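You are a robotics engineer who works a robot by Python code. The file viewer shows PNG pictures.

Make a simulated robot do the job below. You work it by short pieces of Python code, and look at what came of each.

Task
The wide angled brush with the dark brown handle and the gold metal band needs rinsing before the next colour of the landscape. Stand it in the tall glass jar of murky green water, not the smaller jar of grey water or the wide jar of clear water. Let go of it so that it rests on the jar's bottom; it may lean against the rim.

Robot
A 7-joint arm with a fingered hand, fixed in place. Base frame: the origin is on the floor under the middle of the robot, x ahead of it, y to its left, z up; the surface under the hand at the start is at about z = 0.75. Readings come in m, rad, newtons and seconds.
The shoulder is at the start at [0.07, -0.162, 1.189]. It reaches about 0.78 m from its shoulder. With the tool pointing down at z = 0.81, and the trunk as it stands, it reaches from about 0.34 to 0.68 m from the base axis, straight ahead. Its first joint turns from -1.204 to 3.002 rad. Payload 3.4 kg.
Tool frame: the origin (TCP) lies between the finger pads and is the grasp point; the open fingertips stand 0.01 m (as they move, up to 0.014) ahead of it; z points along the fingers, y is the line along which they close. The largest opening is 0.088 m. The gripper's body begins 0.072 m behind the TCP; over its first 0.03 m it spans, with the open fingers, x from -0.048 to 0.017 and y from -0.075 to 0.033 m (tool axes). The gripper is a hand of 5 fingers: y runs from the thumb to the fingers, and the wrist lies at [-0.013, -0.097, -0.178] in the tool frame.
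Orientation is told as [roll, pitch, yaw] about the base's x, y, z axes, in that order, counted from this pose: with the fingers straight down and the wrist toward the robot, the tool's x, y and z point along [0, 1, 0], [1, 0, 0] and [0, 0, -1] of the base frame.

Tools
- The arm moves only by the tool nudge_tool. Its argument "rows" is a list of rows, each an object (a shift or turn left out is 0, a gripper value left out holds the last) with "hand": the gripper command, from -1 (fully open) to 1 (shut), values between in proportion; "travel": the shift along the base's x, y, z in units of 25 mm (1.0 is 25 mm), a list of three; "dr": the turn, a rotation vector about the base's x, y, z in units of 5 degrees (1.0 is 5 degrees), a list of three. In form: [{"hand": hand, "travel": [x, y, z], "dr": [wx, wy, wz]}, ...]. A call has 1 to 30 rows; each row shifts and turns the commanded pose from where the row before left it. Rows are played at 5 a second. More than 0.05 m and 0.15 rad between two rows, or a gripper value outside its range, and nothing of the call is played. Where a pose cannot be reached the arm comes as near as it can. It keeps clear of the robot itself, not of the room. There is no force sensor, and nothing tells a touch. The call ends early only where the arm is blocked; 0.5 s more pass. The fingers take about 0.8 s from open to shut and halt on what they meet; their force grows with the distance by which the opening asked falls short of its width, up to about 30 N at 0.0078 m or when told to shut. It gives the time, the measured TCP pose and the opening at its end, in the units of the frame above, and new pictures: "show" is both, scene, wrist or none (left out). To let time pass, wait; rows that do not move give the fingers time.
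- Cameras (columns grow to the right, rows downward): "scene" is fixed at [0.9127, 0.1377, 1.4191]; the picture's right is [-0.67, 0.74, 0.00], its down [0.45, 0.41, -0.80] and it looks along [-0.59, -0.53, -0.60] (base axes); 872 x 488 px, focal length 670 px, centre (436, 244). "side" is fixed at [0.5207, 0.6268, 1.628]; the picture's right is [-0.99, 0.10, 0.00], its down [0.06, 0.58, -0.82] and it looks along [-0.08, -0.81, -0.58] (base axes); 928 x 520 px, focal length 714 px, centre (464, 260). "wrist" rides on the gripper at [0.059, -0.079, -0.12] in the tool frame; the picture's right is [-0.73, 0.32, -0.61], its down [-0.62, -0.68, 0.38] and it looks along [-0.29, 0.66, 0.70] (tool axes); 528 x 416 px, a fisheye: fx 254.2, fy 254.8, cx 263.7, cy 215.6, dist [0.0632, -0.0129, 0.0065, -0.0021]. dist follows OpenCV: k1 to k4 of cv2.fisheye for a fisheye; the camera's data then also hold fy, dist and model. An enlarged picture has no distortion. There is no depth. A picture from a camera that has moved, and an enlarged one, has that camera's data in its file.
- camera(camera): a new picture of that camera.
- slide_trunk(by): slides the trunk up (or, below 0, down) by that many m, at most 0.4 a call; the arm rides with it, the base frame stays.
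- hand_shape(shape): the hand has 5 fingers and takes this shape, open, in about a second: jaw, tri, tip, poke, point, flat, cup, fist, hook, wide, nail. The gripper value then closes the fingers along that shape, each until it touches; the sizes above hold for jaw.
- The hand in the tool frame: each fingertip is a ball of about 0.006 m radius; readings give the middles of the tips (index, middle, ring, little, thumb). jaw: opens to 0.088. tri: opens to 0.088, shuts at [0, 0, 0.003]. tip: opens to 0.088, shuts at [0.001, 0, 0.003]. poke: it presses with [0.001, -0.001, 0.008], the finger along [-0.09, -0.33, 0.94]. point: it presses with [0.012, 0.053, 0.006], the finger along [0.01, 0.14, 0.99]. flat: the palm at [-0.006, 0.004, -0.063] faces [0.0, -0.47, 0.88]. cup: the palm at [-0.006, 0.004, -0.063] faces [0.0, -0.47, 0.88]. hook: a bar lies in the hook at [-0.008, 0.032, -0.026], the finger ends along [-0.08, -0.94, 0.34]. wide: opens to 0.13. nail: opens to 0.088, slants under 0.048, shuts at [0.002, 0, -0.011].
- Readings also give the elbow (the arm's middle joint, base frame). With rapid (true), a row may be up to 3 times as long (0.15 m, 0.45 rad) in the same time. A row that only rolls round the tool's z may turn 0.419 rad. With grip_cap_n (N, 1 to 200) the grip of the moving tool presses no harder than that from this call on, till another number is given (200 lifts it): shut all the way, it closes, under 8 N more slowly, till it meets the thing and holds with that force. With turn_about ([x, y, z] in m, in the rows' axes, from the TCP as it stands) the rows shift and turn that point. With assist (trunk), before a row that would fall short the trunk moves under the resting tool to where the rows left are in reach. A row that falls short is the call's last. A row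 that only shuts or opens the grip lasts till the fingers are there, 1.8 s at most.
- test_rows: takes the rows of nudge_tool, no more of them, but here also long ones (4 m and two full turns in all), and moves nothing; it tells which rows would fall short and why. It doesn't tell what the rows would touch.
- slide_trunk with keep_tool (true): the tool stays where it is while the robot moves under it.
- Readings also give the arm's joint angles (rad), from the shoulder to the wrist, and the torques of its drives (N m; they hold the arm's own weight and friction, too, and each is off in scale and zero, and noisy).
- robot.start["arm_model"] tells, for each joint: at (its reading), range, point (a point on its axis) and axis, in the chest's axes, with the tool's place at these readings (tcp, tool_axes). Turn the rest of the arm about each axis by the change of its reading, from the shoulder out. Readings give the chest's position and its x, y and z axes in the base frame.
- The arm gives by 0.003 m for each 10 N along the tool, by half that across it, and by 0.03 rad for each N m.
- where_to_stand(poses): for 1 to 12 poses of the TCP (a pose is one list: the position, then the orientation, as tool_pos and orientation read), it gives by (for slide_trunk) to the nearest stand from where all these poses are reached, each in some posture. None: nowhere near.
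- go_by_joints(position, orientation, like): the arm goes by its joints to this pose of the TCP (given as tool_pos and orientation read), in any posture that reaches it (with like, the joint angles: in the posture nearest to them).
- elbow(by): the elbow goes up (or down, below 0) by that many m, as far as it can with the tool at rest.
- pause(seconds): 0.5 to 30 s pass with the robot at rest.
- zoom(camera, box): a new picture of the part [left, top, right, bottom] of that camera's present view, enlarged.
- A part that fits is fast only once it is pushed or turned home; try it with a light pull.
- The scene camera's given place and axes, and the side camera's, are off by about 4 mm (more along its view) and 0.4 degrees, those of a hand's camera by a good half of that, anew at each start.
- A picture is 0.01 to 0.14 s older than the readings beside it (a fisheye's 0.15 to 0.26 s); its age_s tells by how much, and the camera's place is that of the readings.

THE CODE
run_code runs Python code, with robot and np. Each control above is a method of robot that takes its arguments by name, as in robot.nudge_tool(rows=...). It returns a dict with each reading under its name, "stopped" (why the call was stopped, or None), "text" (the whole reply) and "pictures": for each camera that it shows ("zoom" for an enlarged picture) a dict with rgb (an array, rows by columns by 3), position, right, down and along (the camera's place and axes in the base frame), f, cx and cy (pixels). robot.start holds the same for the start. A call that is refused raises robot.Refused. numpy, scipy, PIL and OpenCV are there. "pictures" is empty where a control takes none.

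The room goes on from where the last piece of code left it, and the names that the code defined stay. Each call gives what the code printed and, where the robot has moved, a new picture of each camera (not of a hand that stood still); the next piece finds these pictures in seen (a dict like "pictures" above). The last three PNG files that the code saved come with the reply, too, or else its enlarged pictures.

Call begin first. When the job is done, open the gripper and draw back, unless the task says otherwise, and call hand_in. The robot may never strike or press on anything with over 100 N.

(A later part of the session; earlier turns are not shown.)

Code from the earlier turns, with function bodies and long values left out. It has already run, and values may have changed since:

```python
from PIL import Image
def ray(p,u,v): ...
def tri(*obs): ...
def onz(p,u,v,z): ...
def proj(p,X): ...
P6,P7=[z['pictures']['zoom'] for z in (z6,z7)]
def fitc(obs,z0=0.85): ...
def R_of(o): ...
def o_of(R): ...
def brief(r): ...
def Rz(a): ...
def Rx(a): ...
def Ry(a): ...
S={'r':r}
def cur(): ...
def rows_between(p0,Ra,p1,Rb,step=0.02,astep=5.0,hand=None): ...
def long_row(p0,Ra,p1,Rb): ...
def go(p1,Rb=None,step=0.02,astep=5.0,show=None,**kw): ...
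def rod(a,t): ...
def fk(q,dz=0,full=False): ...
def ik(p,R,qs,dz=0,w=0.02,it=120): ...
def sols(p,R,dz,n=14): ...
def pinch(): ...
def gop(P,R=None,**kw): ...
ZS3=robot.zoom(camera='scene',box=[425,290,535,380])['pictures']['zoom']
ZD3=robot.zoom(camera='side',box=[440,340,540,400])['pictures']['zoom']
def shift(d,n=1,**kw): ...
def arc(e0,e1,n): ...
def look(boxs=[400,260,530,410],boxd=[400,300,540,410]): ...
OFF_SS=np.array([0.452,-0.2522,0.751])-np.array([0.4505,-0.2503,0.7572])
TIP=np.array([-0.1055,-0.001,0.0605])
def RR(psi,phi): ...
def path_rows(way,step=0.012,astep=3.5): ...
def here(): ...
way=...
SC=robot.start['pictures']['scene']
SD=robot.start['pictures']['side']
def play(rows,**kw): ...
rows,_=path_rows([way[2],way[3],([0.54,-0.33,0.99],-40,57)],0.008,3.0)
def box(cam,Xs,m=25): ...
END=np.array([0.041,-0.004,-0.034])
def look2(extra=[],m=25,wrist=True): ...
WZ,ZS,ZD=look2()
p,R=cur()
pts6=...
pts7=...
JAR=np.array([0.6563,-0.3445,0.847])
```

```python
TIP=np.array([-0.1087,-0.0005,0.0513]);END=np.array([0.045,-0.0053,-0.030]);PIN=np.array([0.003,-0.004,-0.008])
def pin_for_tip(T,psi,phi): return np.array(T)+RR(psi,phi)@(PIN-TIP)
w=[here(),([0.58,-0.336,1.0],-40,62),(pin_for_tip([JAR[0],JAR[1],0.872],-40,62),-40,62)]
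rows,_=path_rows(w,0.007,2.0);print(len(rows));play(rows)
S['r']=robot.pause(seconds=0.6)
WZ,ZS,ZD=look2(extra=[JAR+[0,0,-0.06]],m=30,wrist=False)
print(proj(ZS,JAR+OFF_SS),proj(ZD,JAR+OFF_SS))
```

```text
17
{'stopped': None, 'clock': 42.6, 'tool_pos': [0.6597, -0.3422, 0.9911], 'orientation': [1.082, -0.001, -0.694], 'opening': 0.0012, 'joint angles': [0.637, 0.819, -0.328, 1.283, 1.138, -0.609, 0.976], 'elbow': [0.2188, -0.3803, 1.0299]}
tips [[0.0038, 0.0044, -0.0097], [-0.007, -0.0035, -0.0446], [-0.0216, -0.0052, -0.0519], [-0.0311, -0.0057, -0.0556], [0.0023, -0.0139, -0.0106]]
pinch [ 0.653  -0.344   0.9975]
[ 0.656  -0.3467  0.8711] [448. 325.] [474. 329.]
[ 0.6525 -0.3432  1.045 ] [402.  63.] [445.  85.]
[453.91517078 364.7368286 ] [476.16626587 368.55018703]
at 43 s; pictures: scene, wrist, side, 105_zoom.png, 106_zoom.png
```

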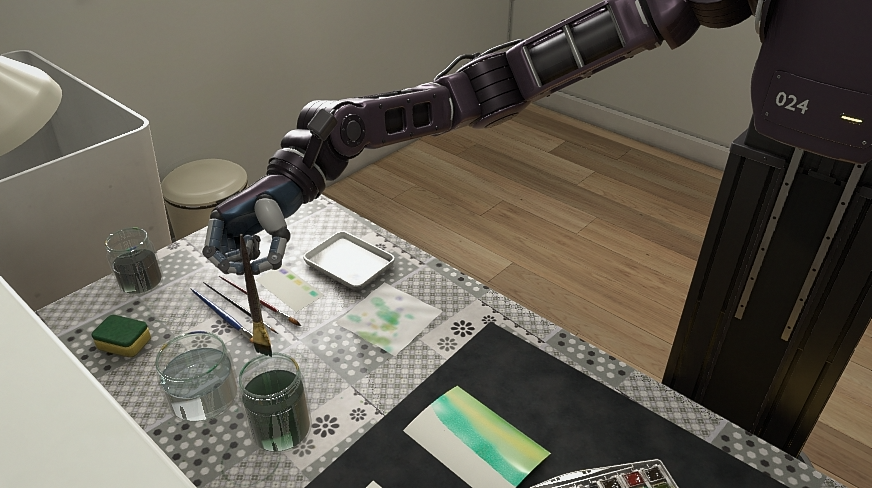

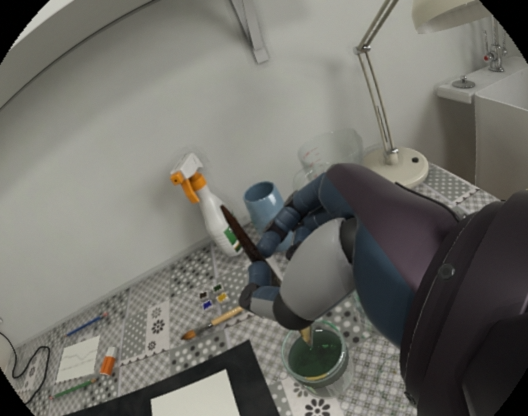

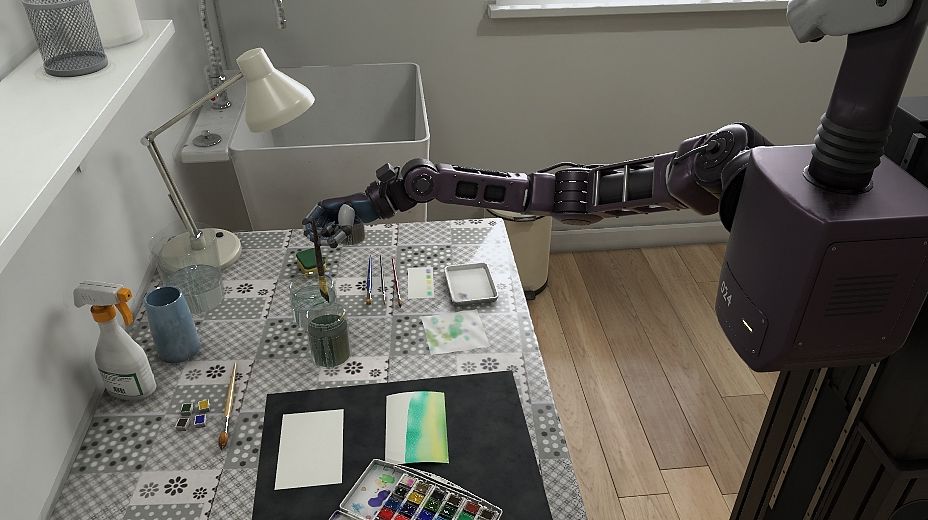

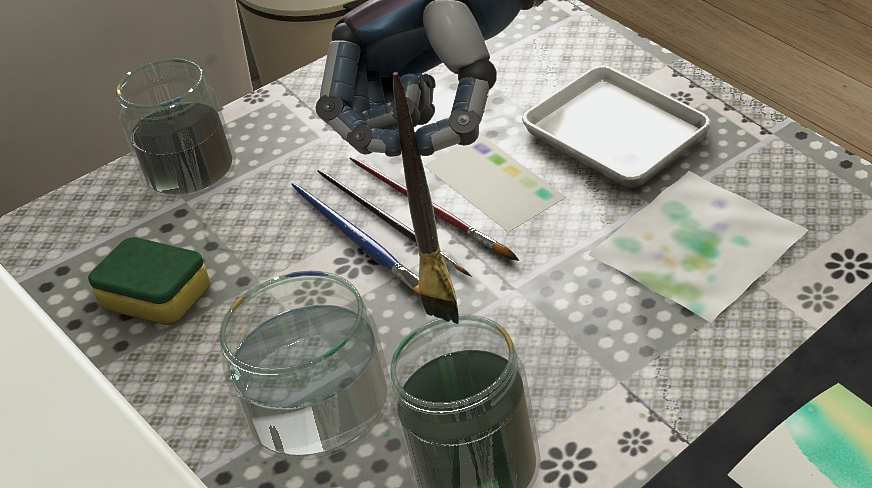

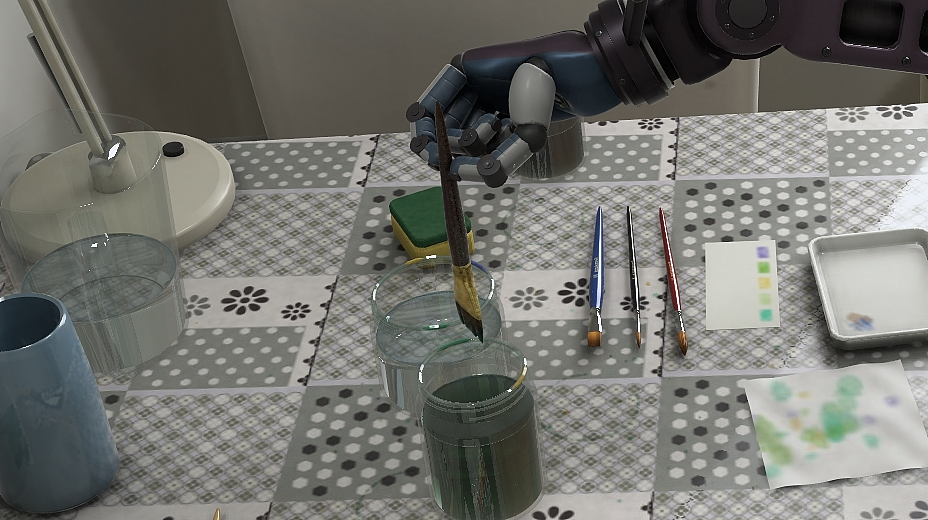

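```python
X,e=tri((ZS,457,323),(ZD,482,343));print('tip',(X-OFF_SS).round(4),e)
WJ=robot.zoom(camera='wrist',box=[268,305,362,399])['pictures']['zoom']
from PIL import ImageDraw
im=Image.fromarray(WJ['rgb']);d=ImageDraw.Draw(im)
for a in np.linspace(0,2*np.pi,24,endpoint=False):
    u,v=proj(WJ,JAR+[0.0025,0,0]+0.0335*np.array([np.cos(a),np.sin(a),0]));d.ellipse([u-2,v-2,u+2,v+2],fill='red')
p,R=cur();u,v=proj(WJ,p+R@TIP+[0.0025,0,0]);d.ellipse([u-2,v-2,u+2,v+2],fill='blue')
im.save('wj.png')
r=shift([0.001,0.002,-0.045],n=9);brief(r);print(pinch())
WZ,ZS,ZD=look2(extra=[JAR+[0,0,-0.09]],m=20,wrist=False)
Image.fromarray(ZS['rgb']).save('zs.png');Image.fromarray(ZD['rgb']).save('zd.png')
```

```text
tip [ 0.6492 -0.3446  0.8701] [0.0031, 0.0031]
{'stopped': None, 'clock': 46.3, 'tool_pos': [0.66, -0.3398, 0.9471], 'orientation': [1.083, 0.0, -0.698], 'opening': 0.0012, 'joint angles': [0.592, 0.771, -0.333, 1.197, 1.208, -0.522, 0.845], 'elbow': [0.2211, -0.3715, 1.016]}
tips [[0.0038, 0.0044, -0.0097], [-0.007, -0.0035, -0.0446], [-0.0216, -0.0052, -0.0519], [-0.0311, -0.0057, -0.0556], [0.0023, -0.0139, -0.0106]]
[ 0.6532973  -0.34156623  0.95349955]
[ 0.656  -0.3438  0.827 ] [453. 344.] [476. 352.]
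[ 0.6525 -0.3405  1.0009] [401.  50.] [443.  70.]
at 46 s; pictures: scene, wrist, side, wj.png, zs.png, zd.png
```

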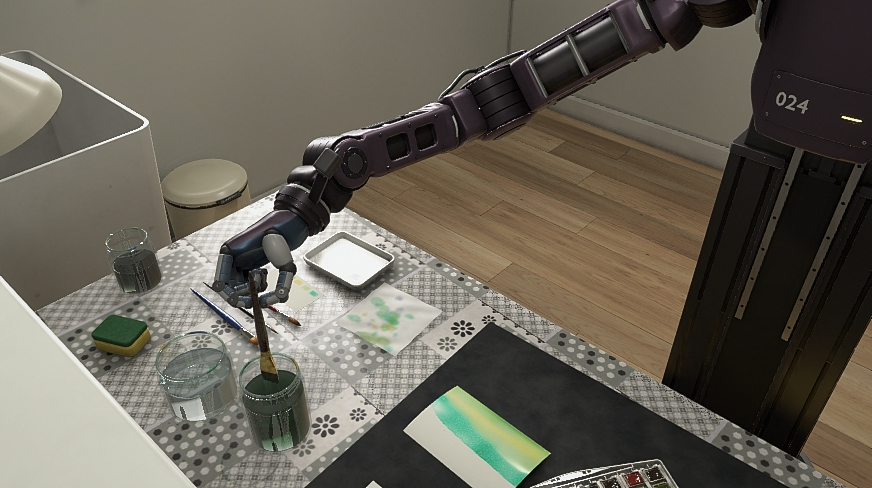

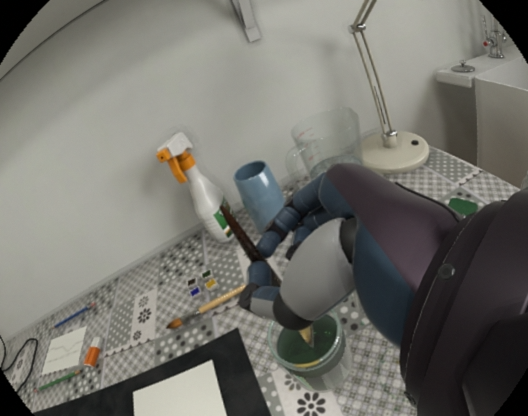

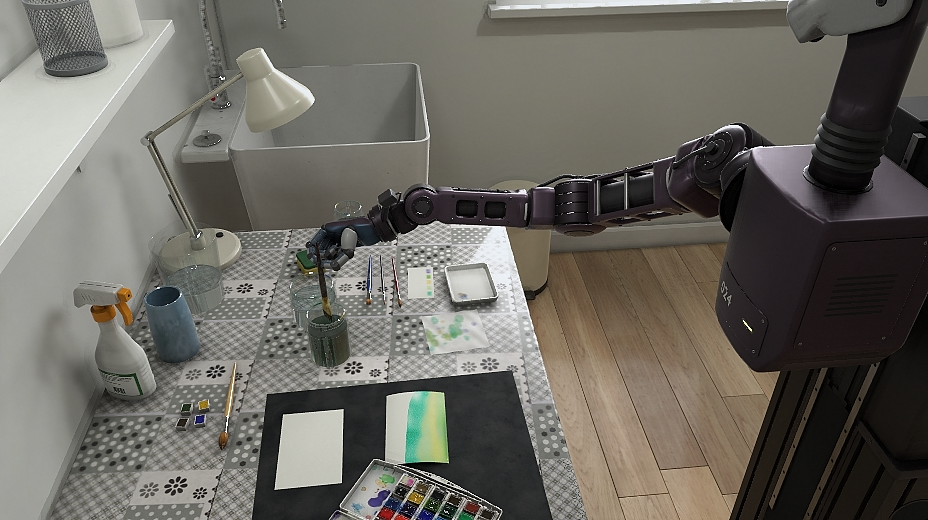

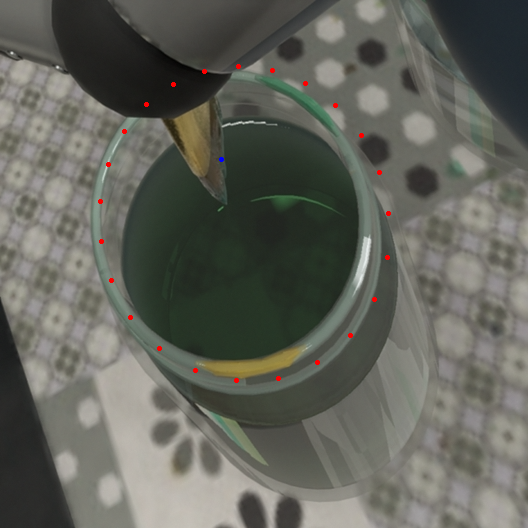

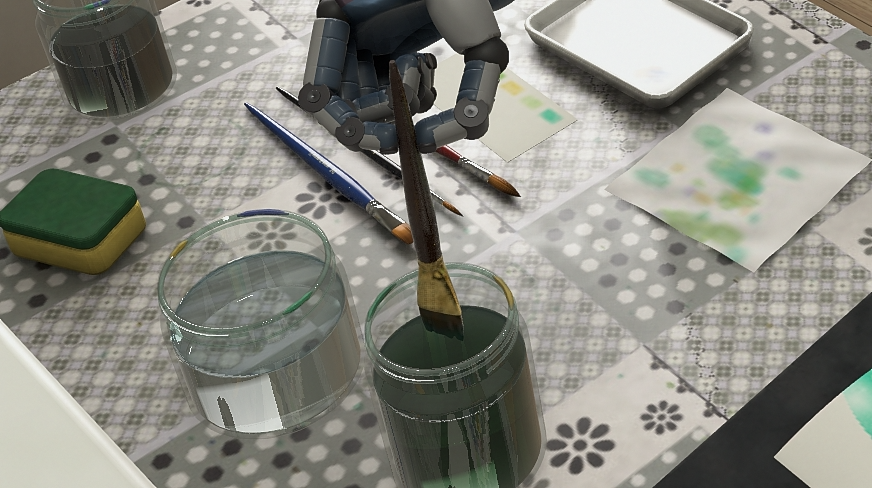

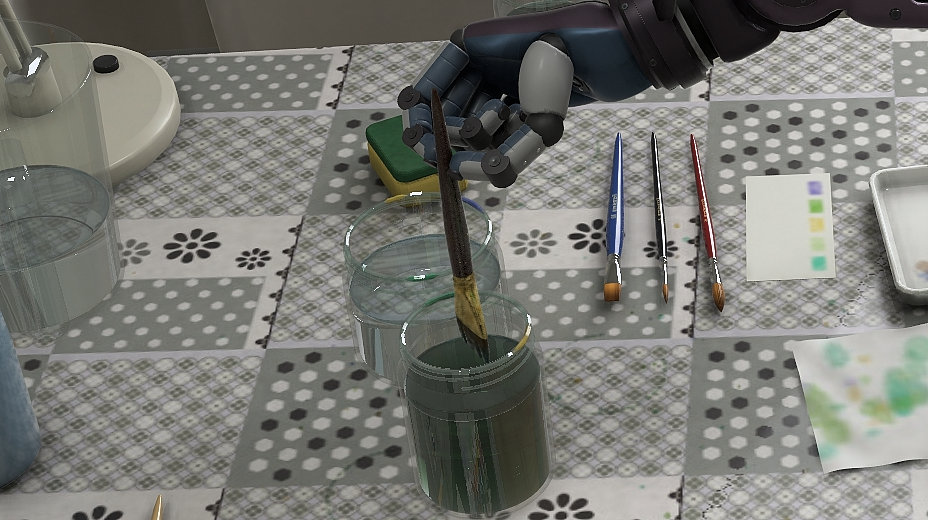

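```python
p3=np.array([0.388,-0.2611,0.7646]);R3=R_of([-0.386,-0.002,1.728])
K={}
for nm,a,b in (('littlePIP',(403,186),(309,146)),('ringPIP',(446,213),(366,207)),('idxPIP',(576,197),(532,272))):
    X,e=tri((ZS3,*a),(ZD3,*b));K[nm]=R3.T@(X-OFF_SS-p3);print(nm,K[nm].round(4),e)
JAR=np.array([0.6563,-0.3435,0.847])
for phi in (55,50,48):
    R=RR(-40,phi);p=np.array([JAR[0],JAR[1],0.753])-R@TIP
    print(phi,'pinch',(p+R@PIN).round(4),{k:((p+R@v-JAR).round(4),round(float(np.linalg.norm((p+R@v-JAR)[:2])),4)) for k,v in K.items()})
w=[here(),(pin_for_tip([JAR[0],JAR[1],0.775],-40,52),-40,52)]
rows,_=path_rows(w,0.005,1.5);print(len(rows));play(rows)
S['r']=robot.pause(seconds=0.6)
WZ,ZS,ZD=look2(extra=[JAR+[0,0,-0.09]],m=15)
```

```text
littlePIP [-0.0465  0.0139 -0.0383] [0.0028, 0.0028]
ringPIP [-0.0331  0.0207 -0.0302] [0.0025, 0.0025]
idxPIP [-0.0064  0.042  -0.0361] [0.002, 0.002]
55 pinch [ 0.6636 -0.3294  0.8785] {'littlePIP': (array([-0.0132, -0.0381,  0.0083]), 0.0404), 'ringPIP': (array([ 0.0012, -0.0316,  0.0147]), 0.0316), 'idxPIP': (array([ 0.0243, -0.0372,  0.0399]), 0.0444)}
50 pinch [ 0.6706 -0.321   0.8767] {'littlePIP': (array([-0.0074, -0.0312,  0.0112]), 0.0321), 'ringPIP': (array([ 0.0074, -0.0242,  0.0163]), 0.0253), 'idxPIP': (array([ 0.0318, -0.0282,  0.0405]), 0.0425)}
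48 pinch [ 0.6733 -0.3178  0.8757] {'littlePIP': (array([-0.005 , -0.0284,  0.0121]), 0.0288), 'ringPIP': (array([ 0.0098, -0.0213,  0.0167]), 0.0235), 'idxPIP': (array([ 0.0348, -0.0246,  0.0405]), 0.0426)}
12
{'stopped': None, 'clock': 49.2, 'tool_pos': [0.6729, -0.3231, 0.891], 'orientation': [0.904, -0.004, -0.697], 'opening': 0.0012, 'joint angles': [0.656, 0.679, -0.419, 1.073, 0.995, -0.543, 0.876], 'elbow': [0.2409, -0.3439, 1.0096]}
tips [[0.0038, 0.0044, -0.0097], [-0.007, -0.0035, -0.0446], [-0.0216, -0.0052, -0.0519], [-0.0311, -0.0057, -0.0556], [0.0023, -0.0139, -0.0106]]
pinch [ 0.667  -0.3239  0.8983]
[ 0.6565 -0.3432  0.7738] [472. 397.] [519. 414.]
[ 0.6717 -0.3162  0.945 ] [396.  61.] [411.  78.]
at 50 s; pictures: scene, wrist, side, 115_zoom.png, 116_zoom.png, 117_zoom.png
```

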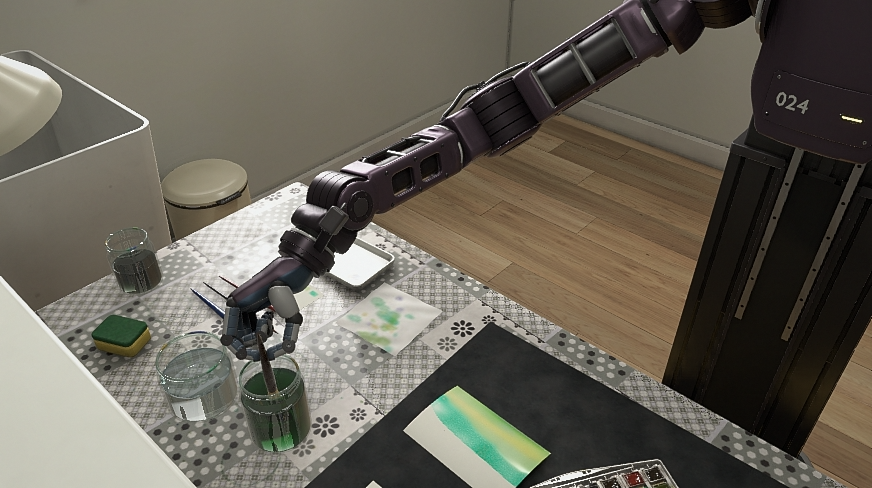

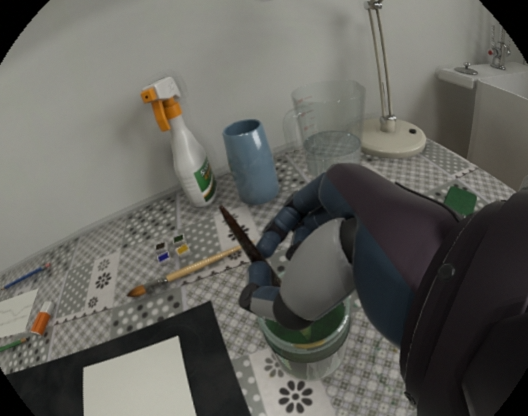

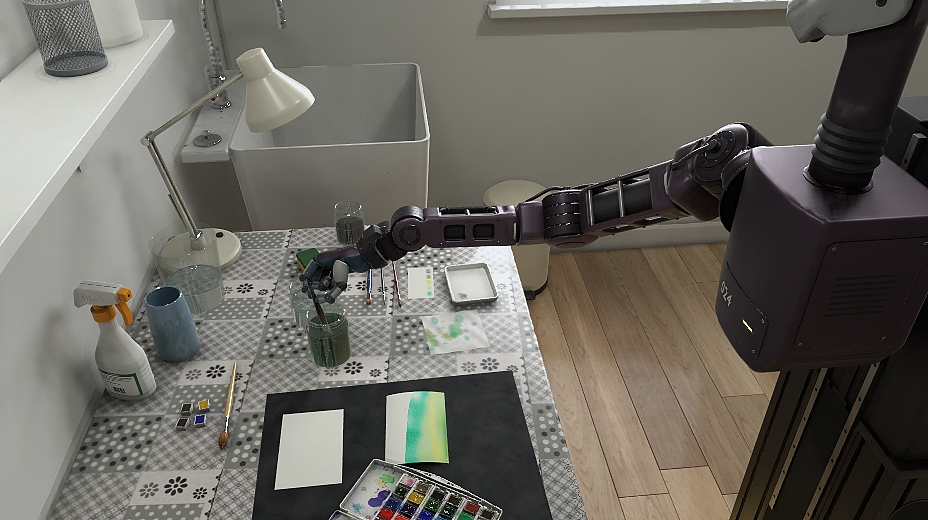

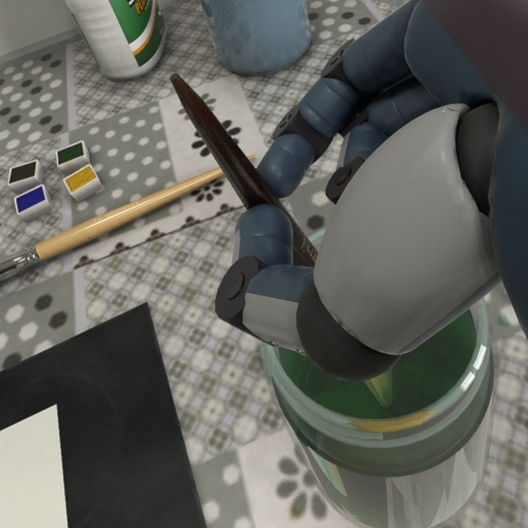

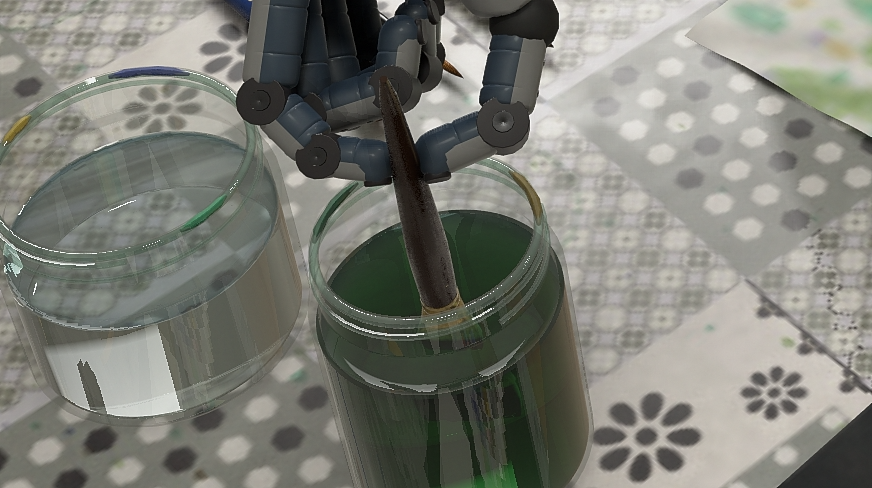

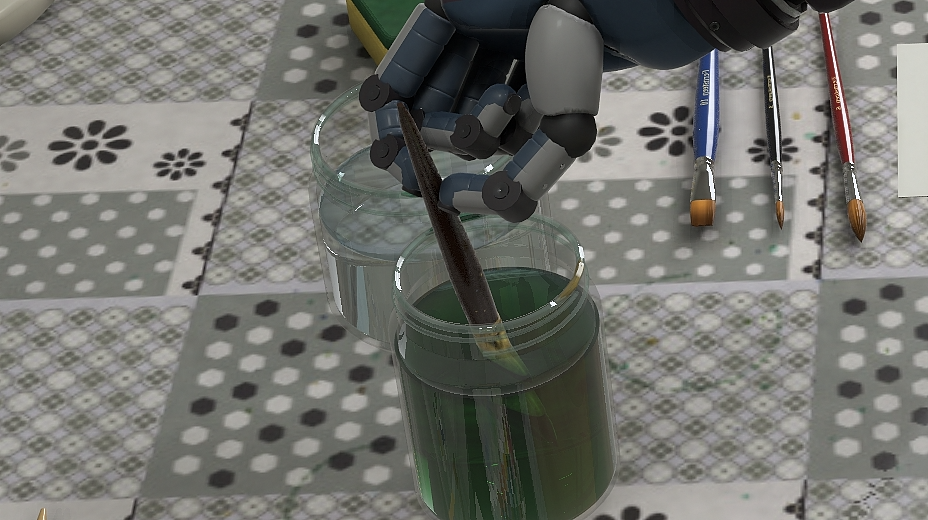

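```python
h=np.array([np.sin(np.radians(40)),np.cos(np.radians(40)),0])
T=np.array([JAR[0],JAR[1],0.763])-0.007*h
w=[here(),(pin_for_tip(T,-40,46),-40,46)]
rows,_=path_rows(w,0.003,1.0);print(len(rows));play(rows)
S['r']=robot.pause(seconds=0.6)
p,R=cur();print('tip',p+R@TIP,{k:(p+R@v-JAR).round(4) for k,v in K.items()},S['r']['joint torques'])
WB=[175,175,365,385]
def look3():
    a=robot.zoom(camera='wrist',box=WB)['pictures']['zoom']
    b=robot.zoom(camera='scene',box=[205,310,335,455])['pictures']['zoom']
    c=robot.zoom(camera='side',box=[280,268,380,372])['pictures']['zoom']
    return a,b,c
WZ,ZS,ZD=look3()
```

```text
7
{'stopped': None, 'clock': 51.7, 'tool_pos': [0.6773, -0.3189, 0.8778], 'orientation': [0.802, -0.002, -0.697], 'opening': 0.0012, 'joint angles': [0.696, 0.649, -0.457, 1.037, 0.876, -0.599, 0.918], 'elbow': [0.2493, -0.3369, 1.0105]}
tips [[0.0038, 0.0044, -0.0097], [-0.007, -0.0035, -0.0446], [-0.0216, -0.0052, -0.0519], [-0.0311, -0.0057, -0.0556], [0.0023, -0.0139, -0.0106]]
pinch [ 0.6719 -0.3191  0.8855]
tip [ 0.65234615 -0.34840236  0.76410393] {'littlePIP': array([-0.0067, -0.0302,  0.0241]), 'ringPIP': array([ 0.0083, -0.023 ,  0.0282]), 'idxPIP': array([ 0.0338, -0.0256,  0.0514])} [11.66, 5.4, 3.13, 3.28, 0.11, 0.72, -0.04]
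at 52 s; pictures: scene, wrist, side, 121_zoom.png, 122_zoom.png, 123_zoom.png
```

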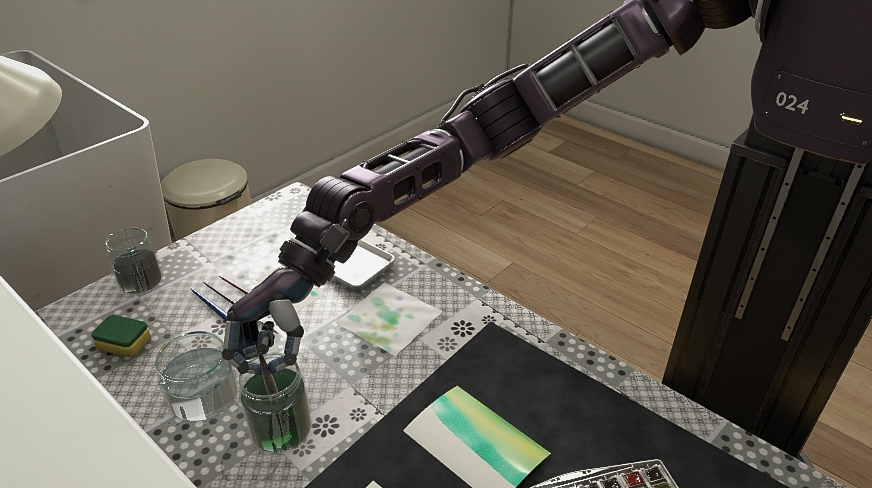

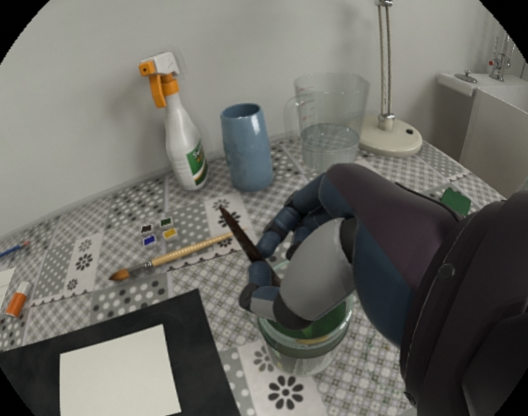

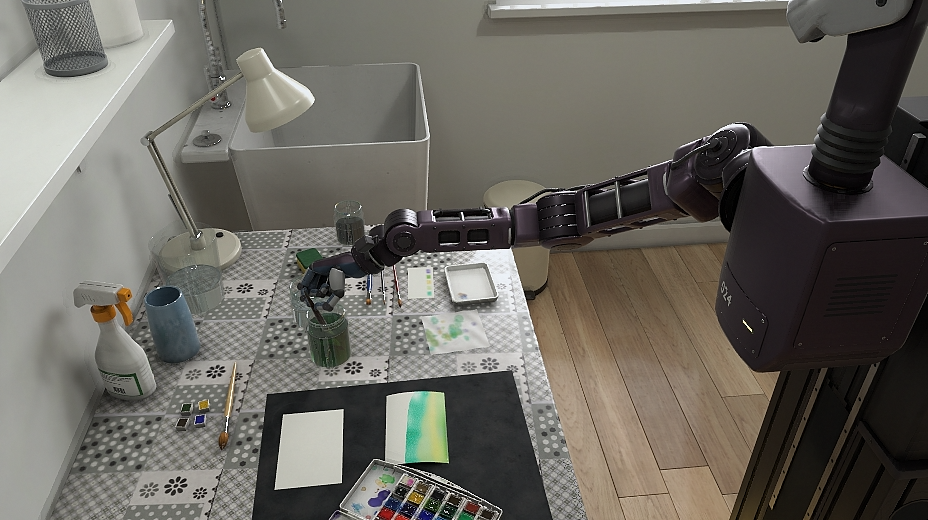

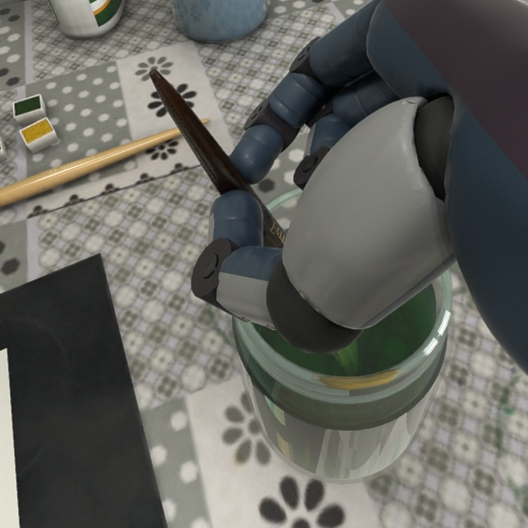

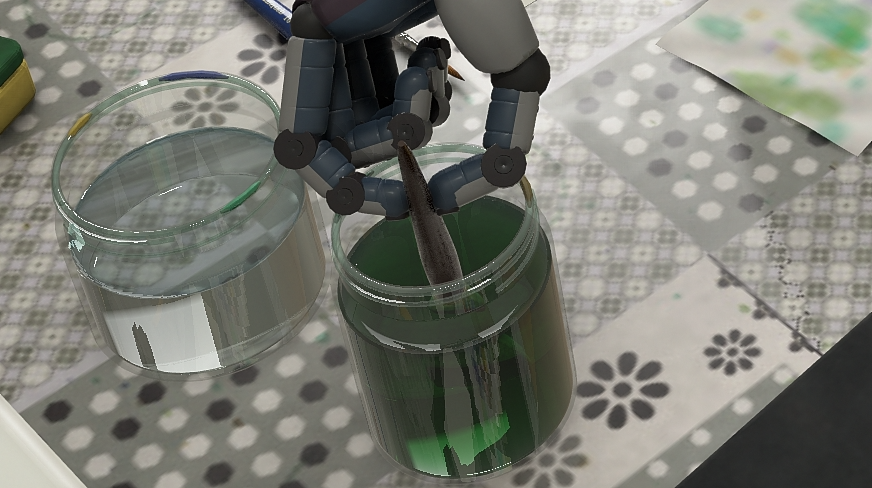

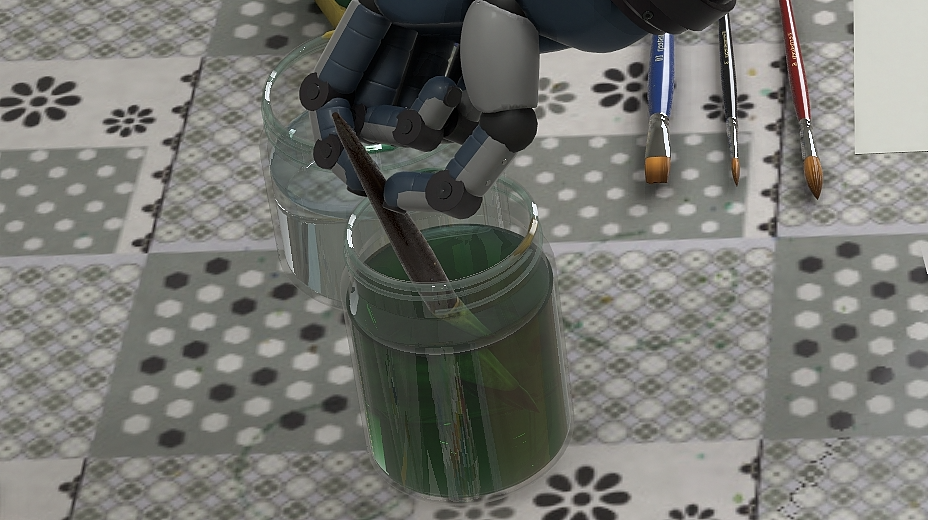

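```python
crops=[]
def snap():
    a=robot.zoom(camera='wrist',box=[200,190,290,290])['pictures']['zoom'];p,R=cur()
    im=Image.fromarray(a['rgb']).crop((40,40,400,460));d=ImageDraw.Draw(im)
    for x in range(0,360,40): d.line([x,0,x,8],fill='red')
    d.line([90,0,90,120],fill='red');d.line([0,60,140,60],fill='red')
    d.text((200,10),'tip z %.4f'%(p+R@TIP)[2],fill='yellow');crops.append(im)
    print((p+R@TIP).round(4),S['r']['opening'],S['r']['joint torques'])
def montage():
    M=Image.new('RGB',(360*min(4,len(crops)),420*((len(crops)+3)//4)))
    for i,c in enumerate(crops): M.paste(c,(360*(i%4),420*(i//4)))
    M.save('m.png')
snap()
for dz in (0.003,0.003,0.002):
    shift([0,0,-dz],n=2);snap()
montage()
```

```text
[ 0.6523 -0.3484  0.7641] 0.0012 [11.66, 5.4, 3.13, 3.28, 0.11, 0.72, -0.04]
[ 0.6524 -0.3485  0.7614] 0.0012 [11.9, 4.55, 3.42, 2.94, 0.09, 0.78, -0.03]
[ 0.6514 -0.35    0.7585] 0.0012 [11.1, 4.7, 3.08, 3.25, 0.19, 0.77, -0.08]
[ 0.6513 -0.3491  0.7567] 0.0012 [11.76, 4.87, 2.93, 2.97, 0.15, 0.77, -0.07]
at 54 s; pictures: scene, wrist, side, m.png
```

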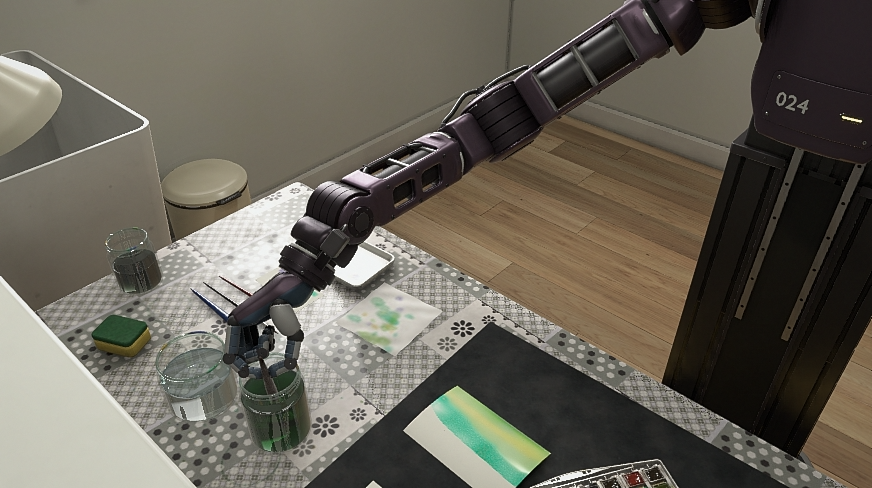

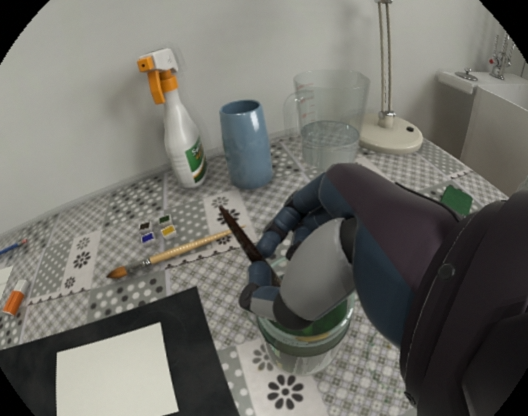

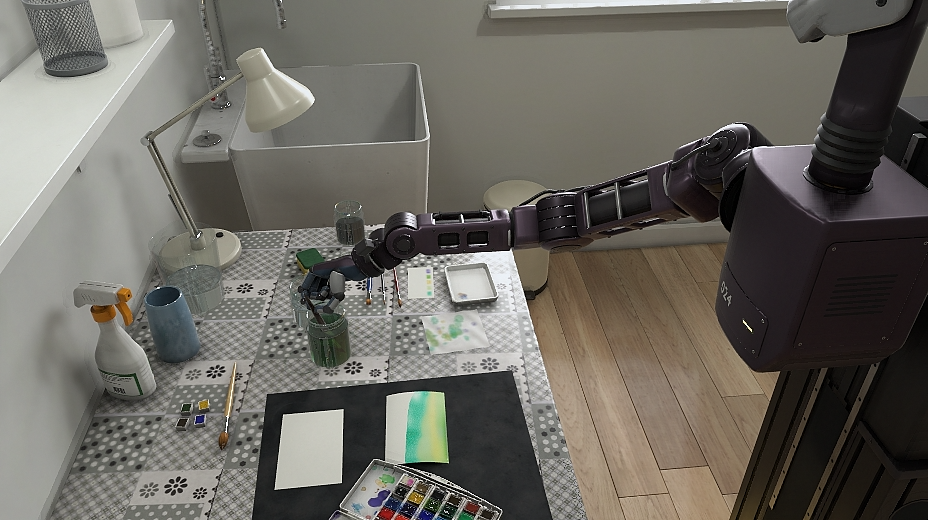

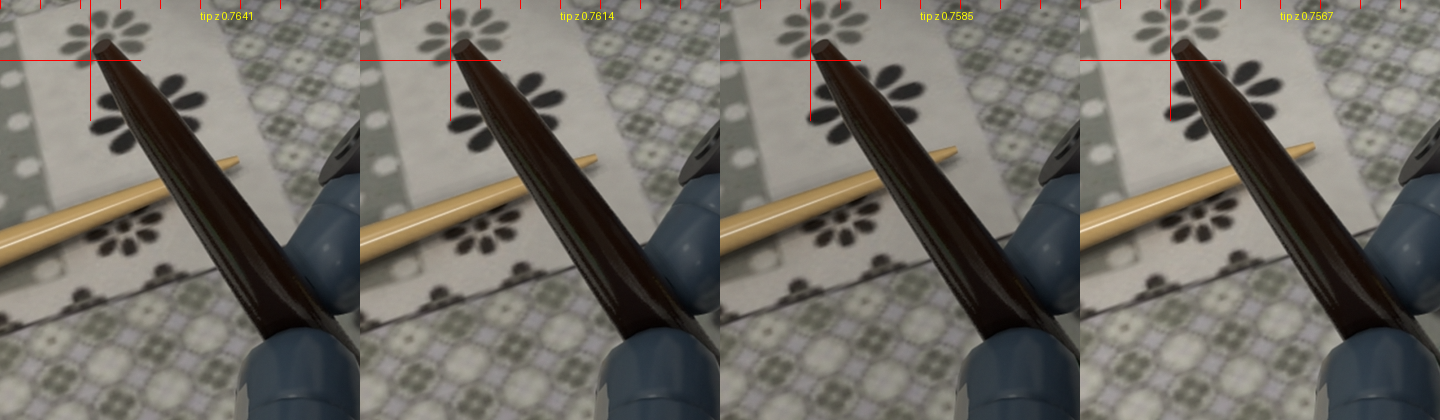

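```python
crops=crops[-1:]
for dz in (0.0013,0.0013,0.0013):
    shift([0,0,-dz],n=1);snap()
montage()
```

```text
[ 0.6521 -0.349   0.7541] 0.0012 [11.47, 4.66, 3.1, 2.71, 0.21, 0.77, -0.05]
[ 0.6513 -0.3499  0.7542] 0.0012 [11.17, 4.6, 3.41, 3.63, 0.02, 0.77, -0.01]
[ 0.6539 -0.3484  0.7519] 0.0012 [11.2, 5.11, 2.98, 3.06, 0.11, 0.76, -0.02]
at 57 s; pictures: scene, wrist, side, m.png
```

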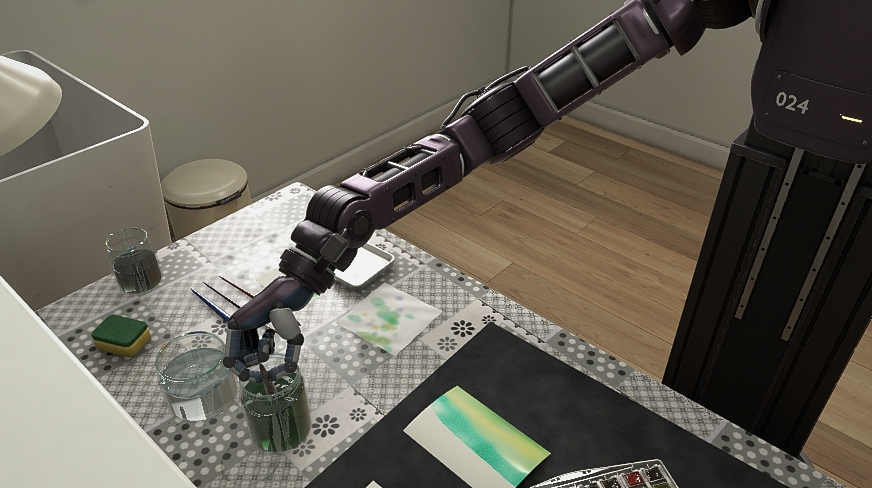

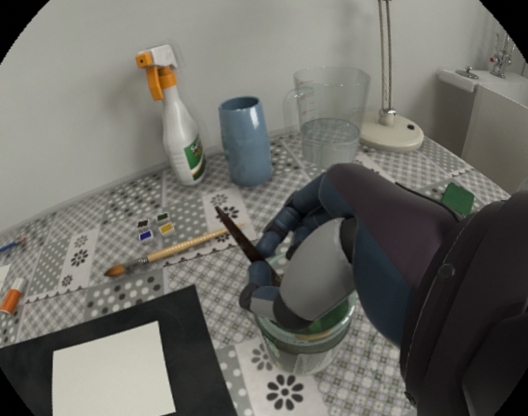

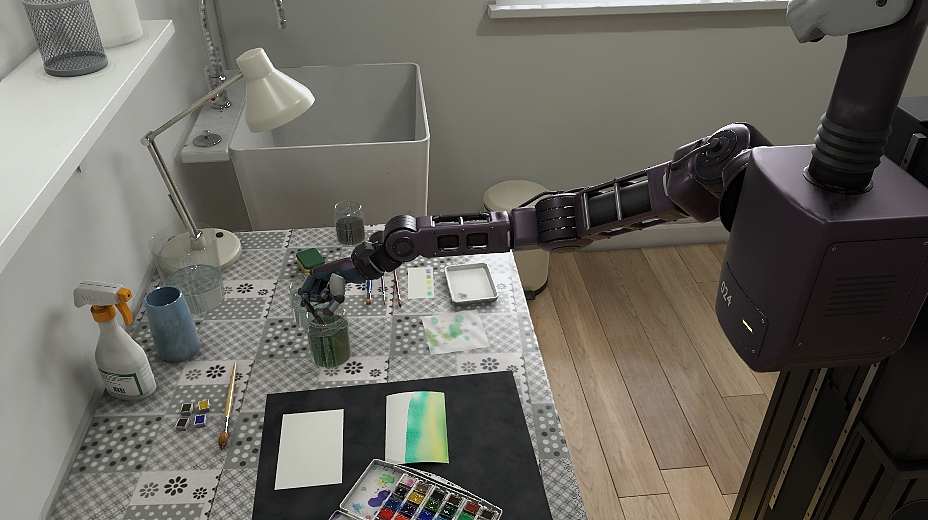

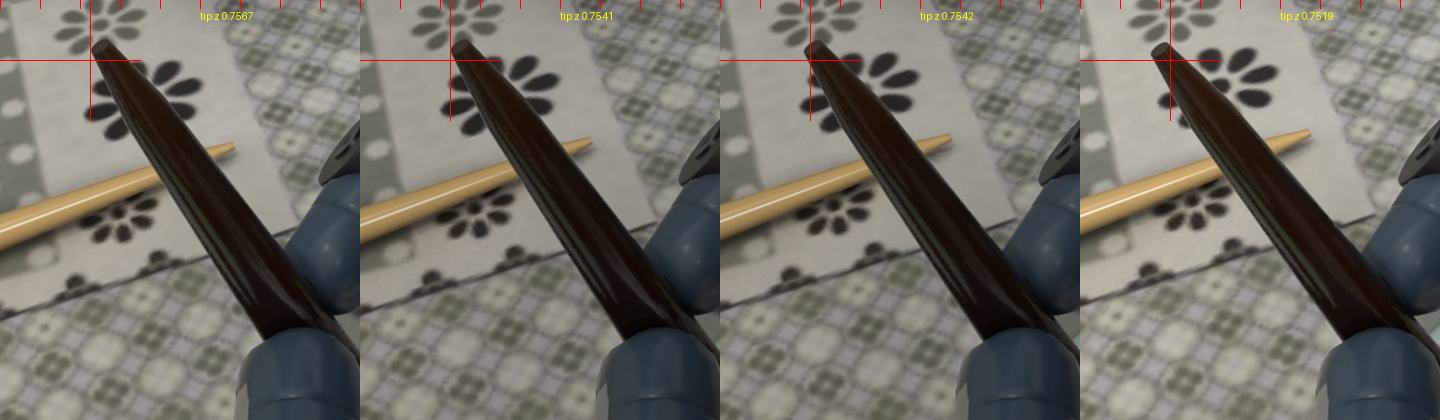

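```python
r=robot.nudge_tool(rows=[{'hand':v} for v in (0.92,0.86,0.8,0.75,0.7,0.65,0.6,0.55,0.5)]);S['r']=r;brief(r)
S['r']=robot.pause(seconds=1.0)
WZ,ZS,ZD=look3()
```

```text
{'stopped': None, 'clock': 59.2, 'tool_pos': [0.6788, -0.3194, 0.8652], 'orientation': [0.802, -0.001, -0.695], 'opening': 0.0207, 'joint angles': [0.7, 0.634, -0.463, 0.988, 0.904, -0.564, 0.874], 'elbow': [0.2548, -0.3317, 1.0087]}
tips [[0.0021, 0.0169, -0.0097], [-0.0078, -0.0022, -0.04], [-0.0215, -0.0063, -0.0467], [-0.0298, -0.0069, -0.0514], [0.0015, -0.0179, -0.0109]]
at 60 s; pictures: scene, wrist, side, 142_zoom.png, 143_zoom.png, 144_zoom.png
```

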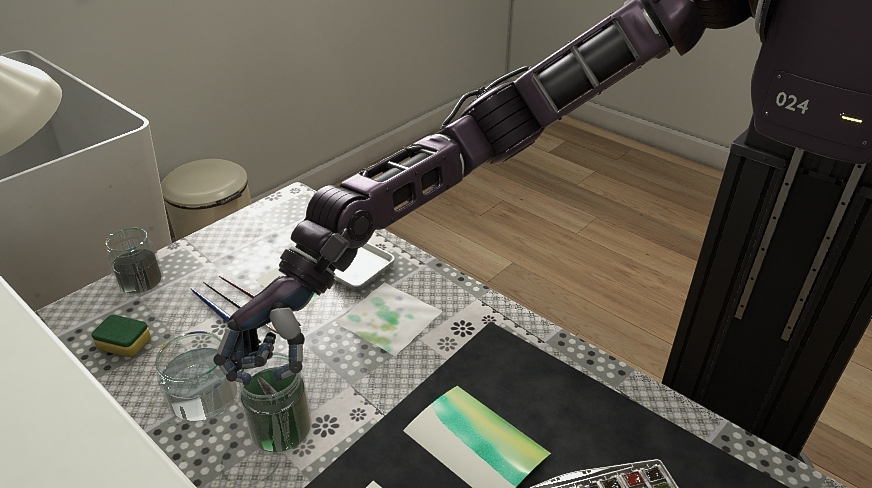

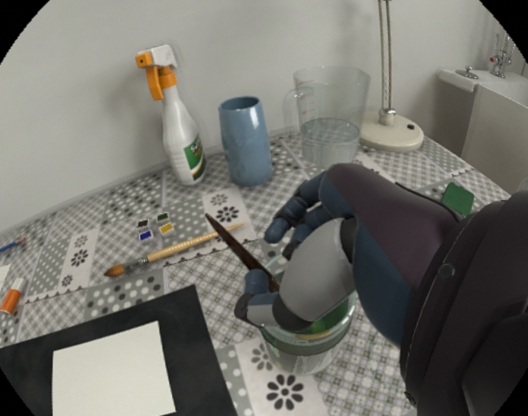

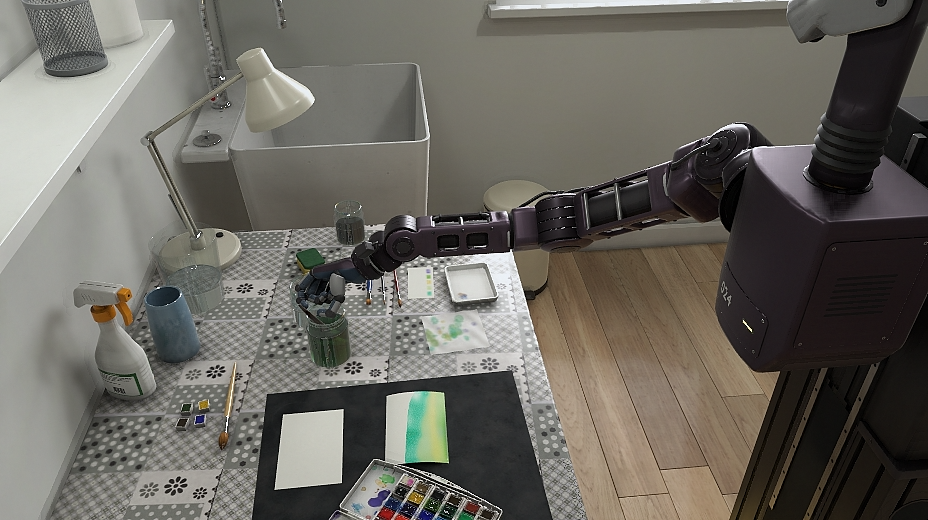

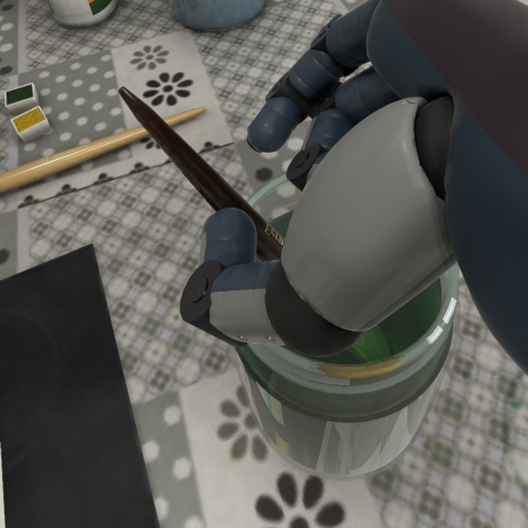

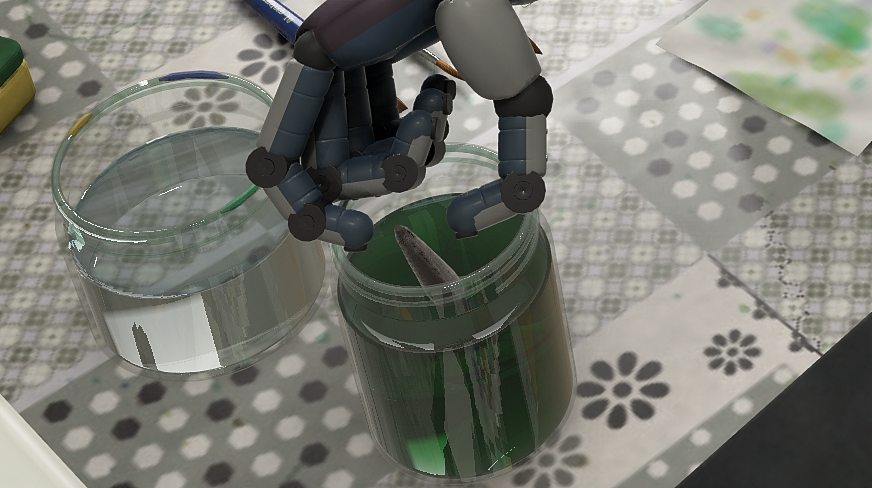

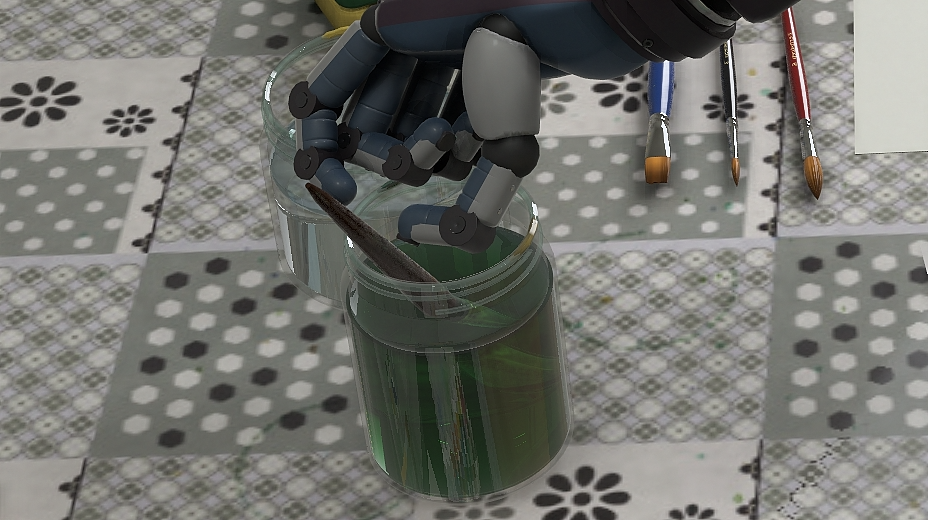

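```python
r=shift([-0.012,-0.014,0.035],n=7);brief(r)
r=shift([-0.05,-0.02,0.08],n=8);brief(r)
r=robot.nudge_tool(rows=[{'hand':-1.0}]);S['r']=r
r=shift([-0.11,0.0,0.06],n=8);brief(r)
S['r']=robot.pause(seconds=3.0)
A=robot.zoom(camera='scene',box=[225,345,325,455])['pictures']['zoom']
B=robot.zoom(camera='side',box=[285,285,375,375])['pictures']['zoom']
Wn=robot.camera(camera='wrist')['pictures']['wrist'];print(proj(Wn,JAR))
```

```text
{'stopped': None, 'clock': 62.0, 'tool_pos': [0.665, -0.3334, 0.9016], 'orientation': [0.802, -0.001, -0.695], 'opening': 0.021, 'joint angles': [0.682, 0.733, -0.463, 1.147, 0.895, -0.651, 0.981], 'elbow': [0.2403, -0.3629, 1.019]}
tips [[0.0021, 0.0169, -0.0097], [-0.0078, -0.0022, -0.04], [-0.0215, -0.0063, -0.0467], [-0.0298, -0.0069, -0.0514], [0.0015, -0.0179, -0.0109]]
{'stopped': None, 'clock': 64.0, 'tool_pos': [0.615, -0.354, 0.9788], 'orientation': [0.804, -0.003, -0.695], 'opening': 0.021, 'joint angles': [0.581, 0.951, -0.353, 1.501, 0.929, -0.836, 1.152], 'elbow': [0.1938, -0.4072, 1.0458]}
tips [[0.0021, 0.0169, -0.0097], [-0.0078, -0.0022, -0.04], [-0.0215, -0.0063, -0.0467], [-0.0298, -0.0069, -0.0514], [0.0015, -0.0179, -0.0109]]
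{'stopped': None, 'clock': 72.3, 'tool_pos': [0.5051, -0.3538, 1.0411], 'orientation': [0.803, -0.004, -0.698], 'opening': 0.0809, 'joint angles': [-0.131, 1.403, 0.155, 1.993, 1.019, -0.742, 1.536], 'elbow': [0.0901, -0.4685, 1.1365]}
tips [[0.001, 0.0472, 0.0018], [-0.0078, -0.0022, -0.04], [-0.0215, -0.0063, -0.0467], [-0.0298, -0.0069, -0.0514], [0.0003, -0.0499, 0.001]]
[233.74228669 265.73541874]
at 78 s; pictures: scene, wrist, side, 151_zoom.png, 152_zoom.png
```

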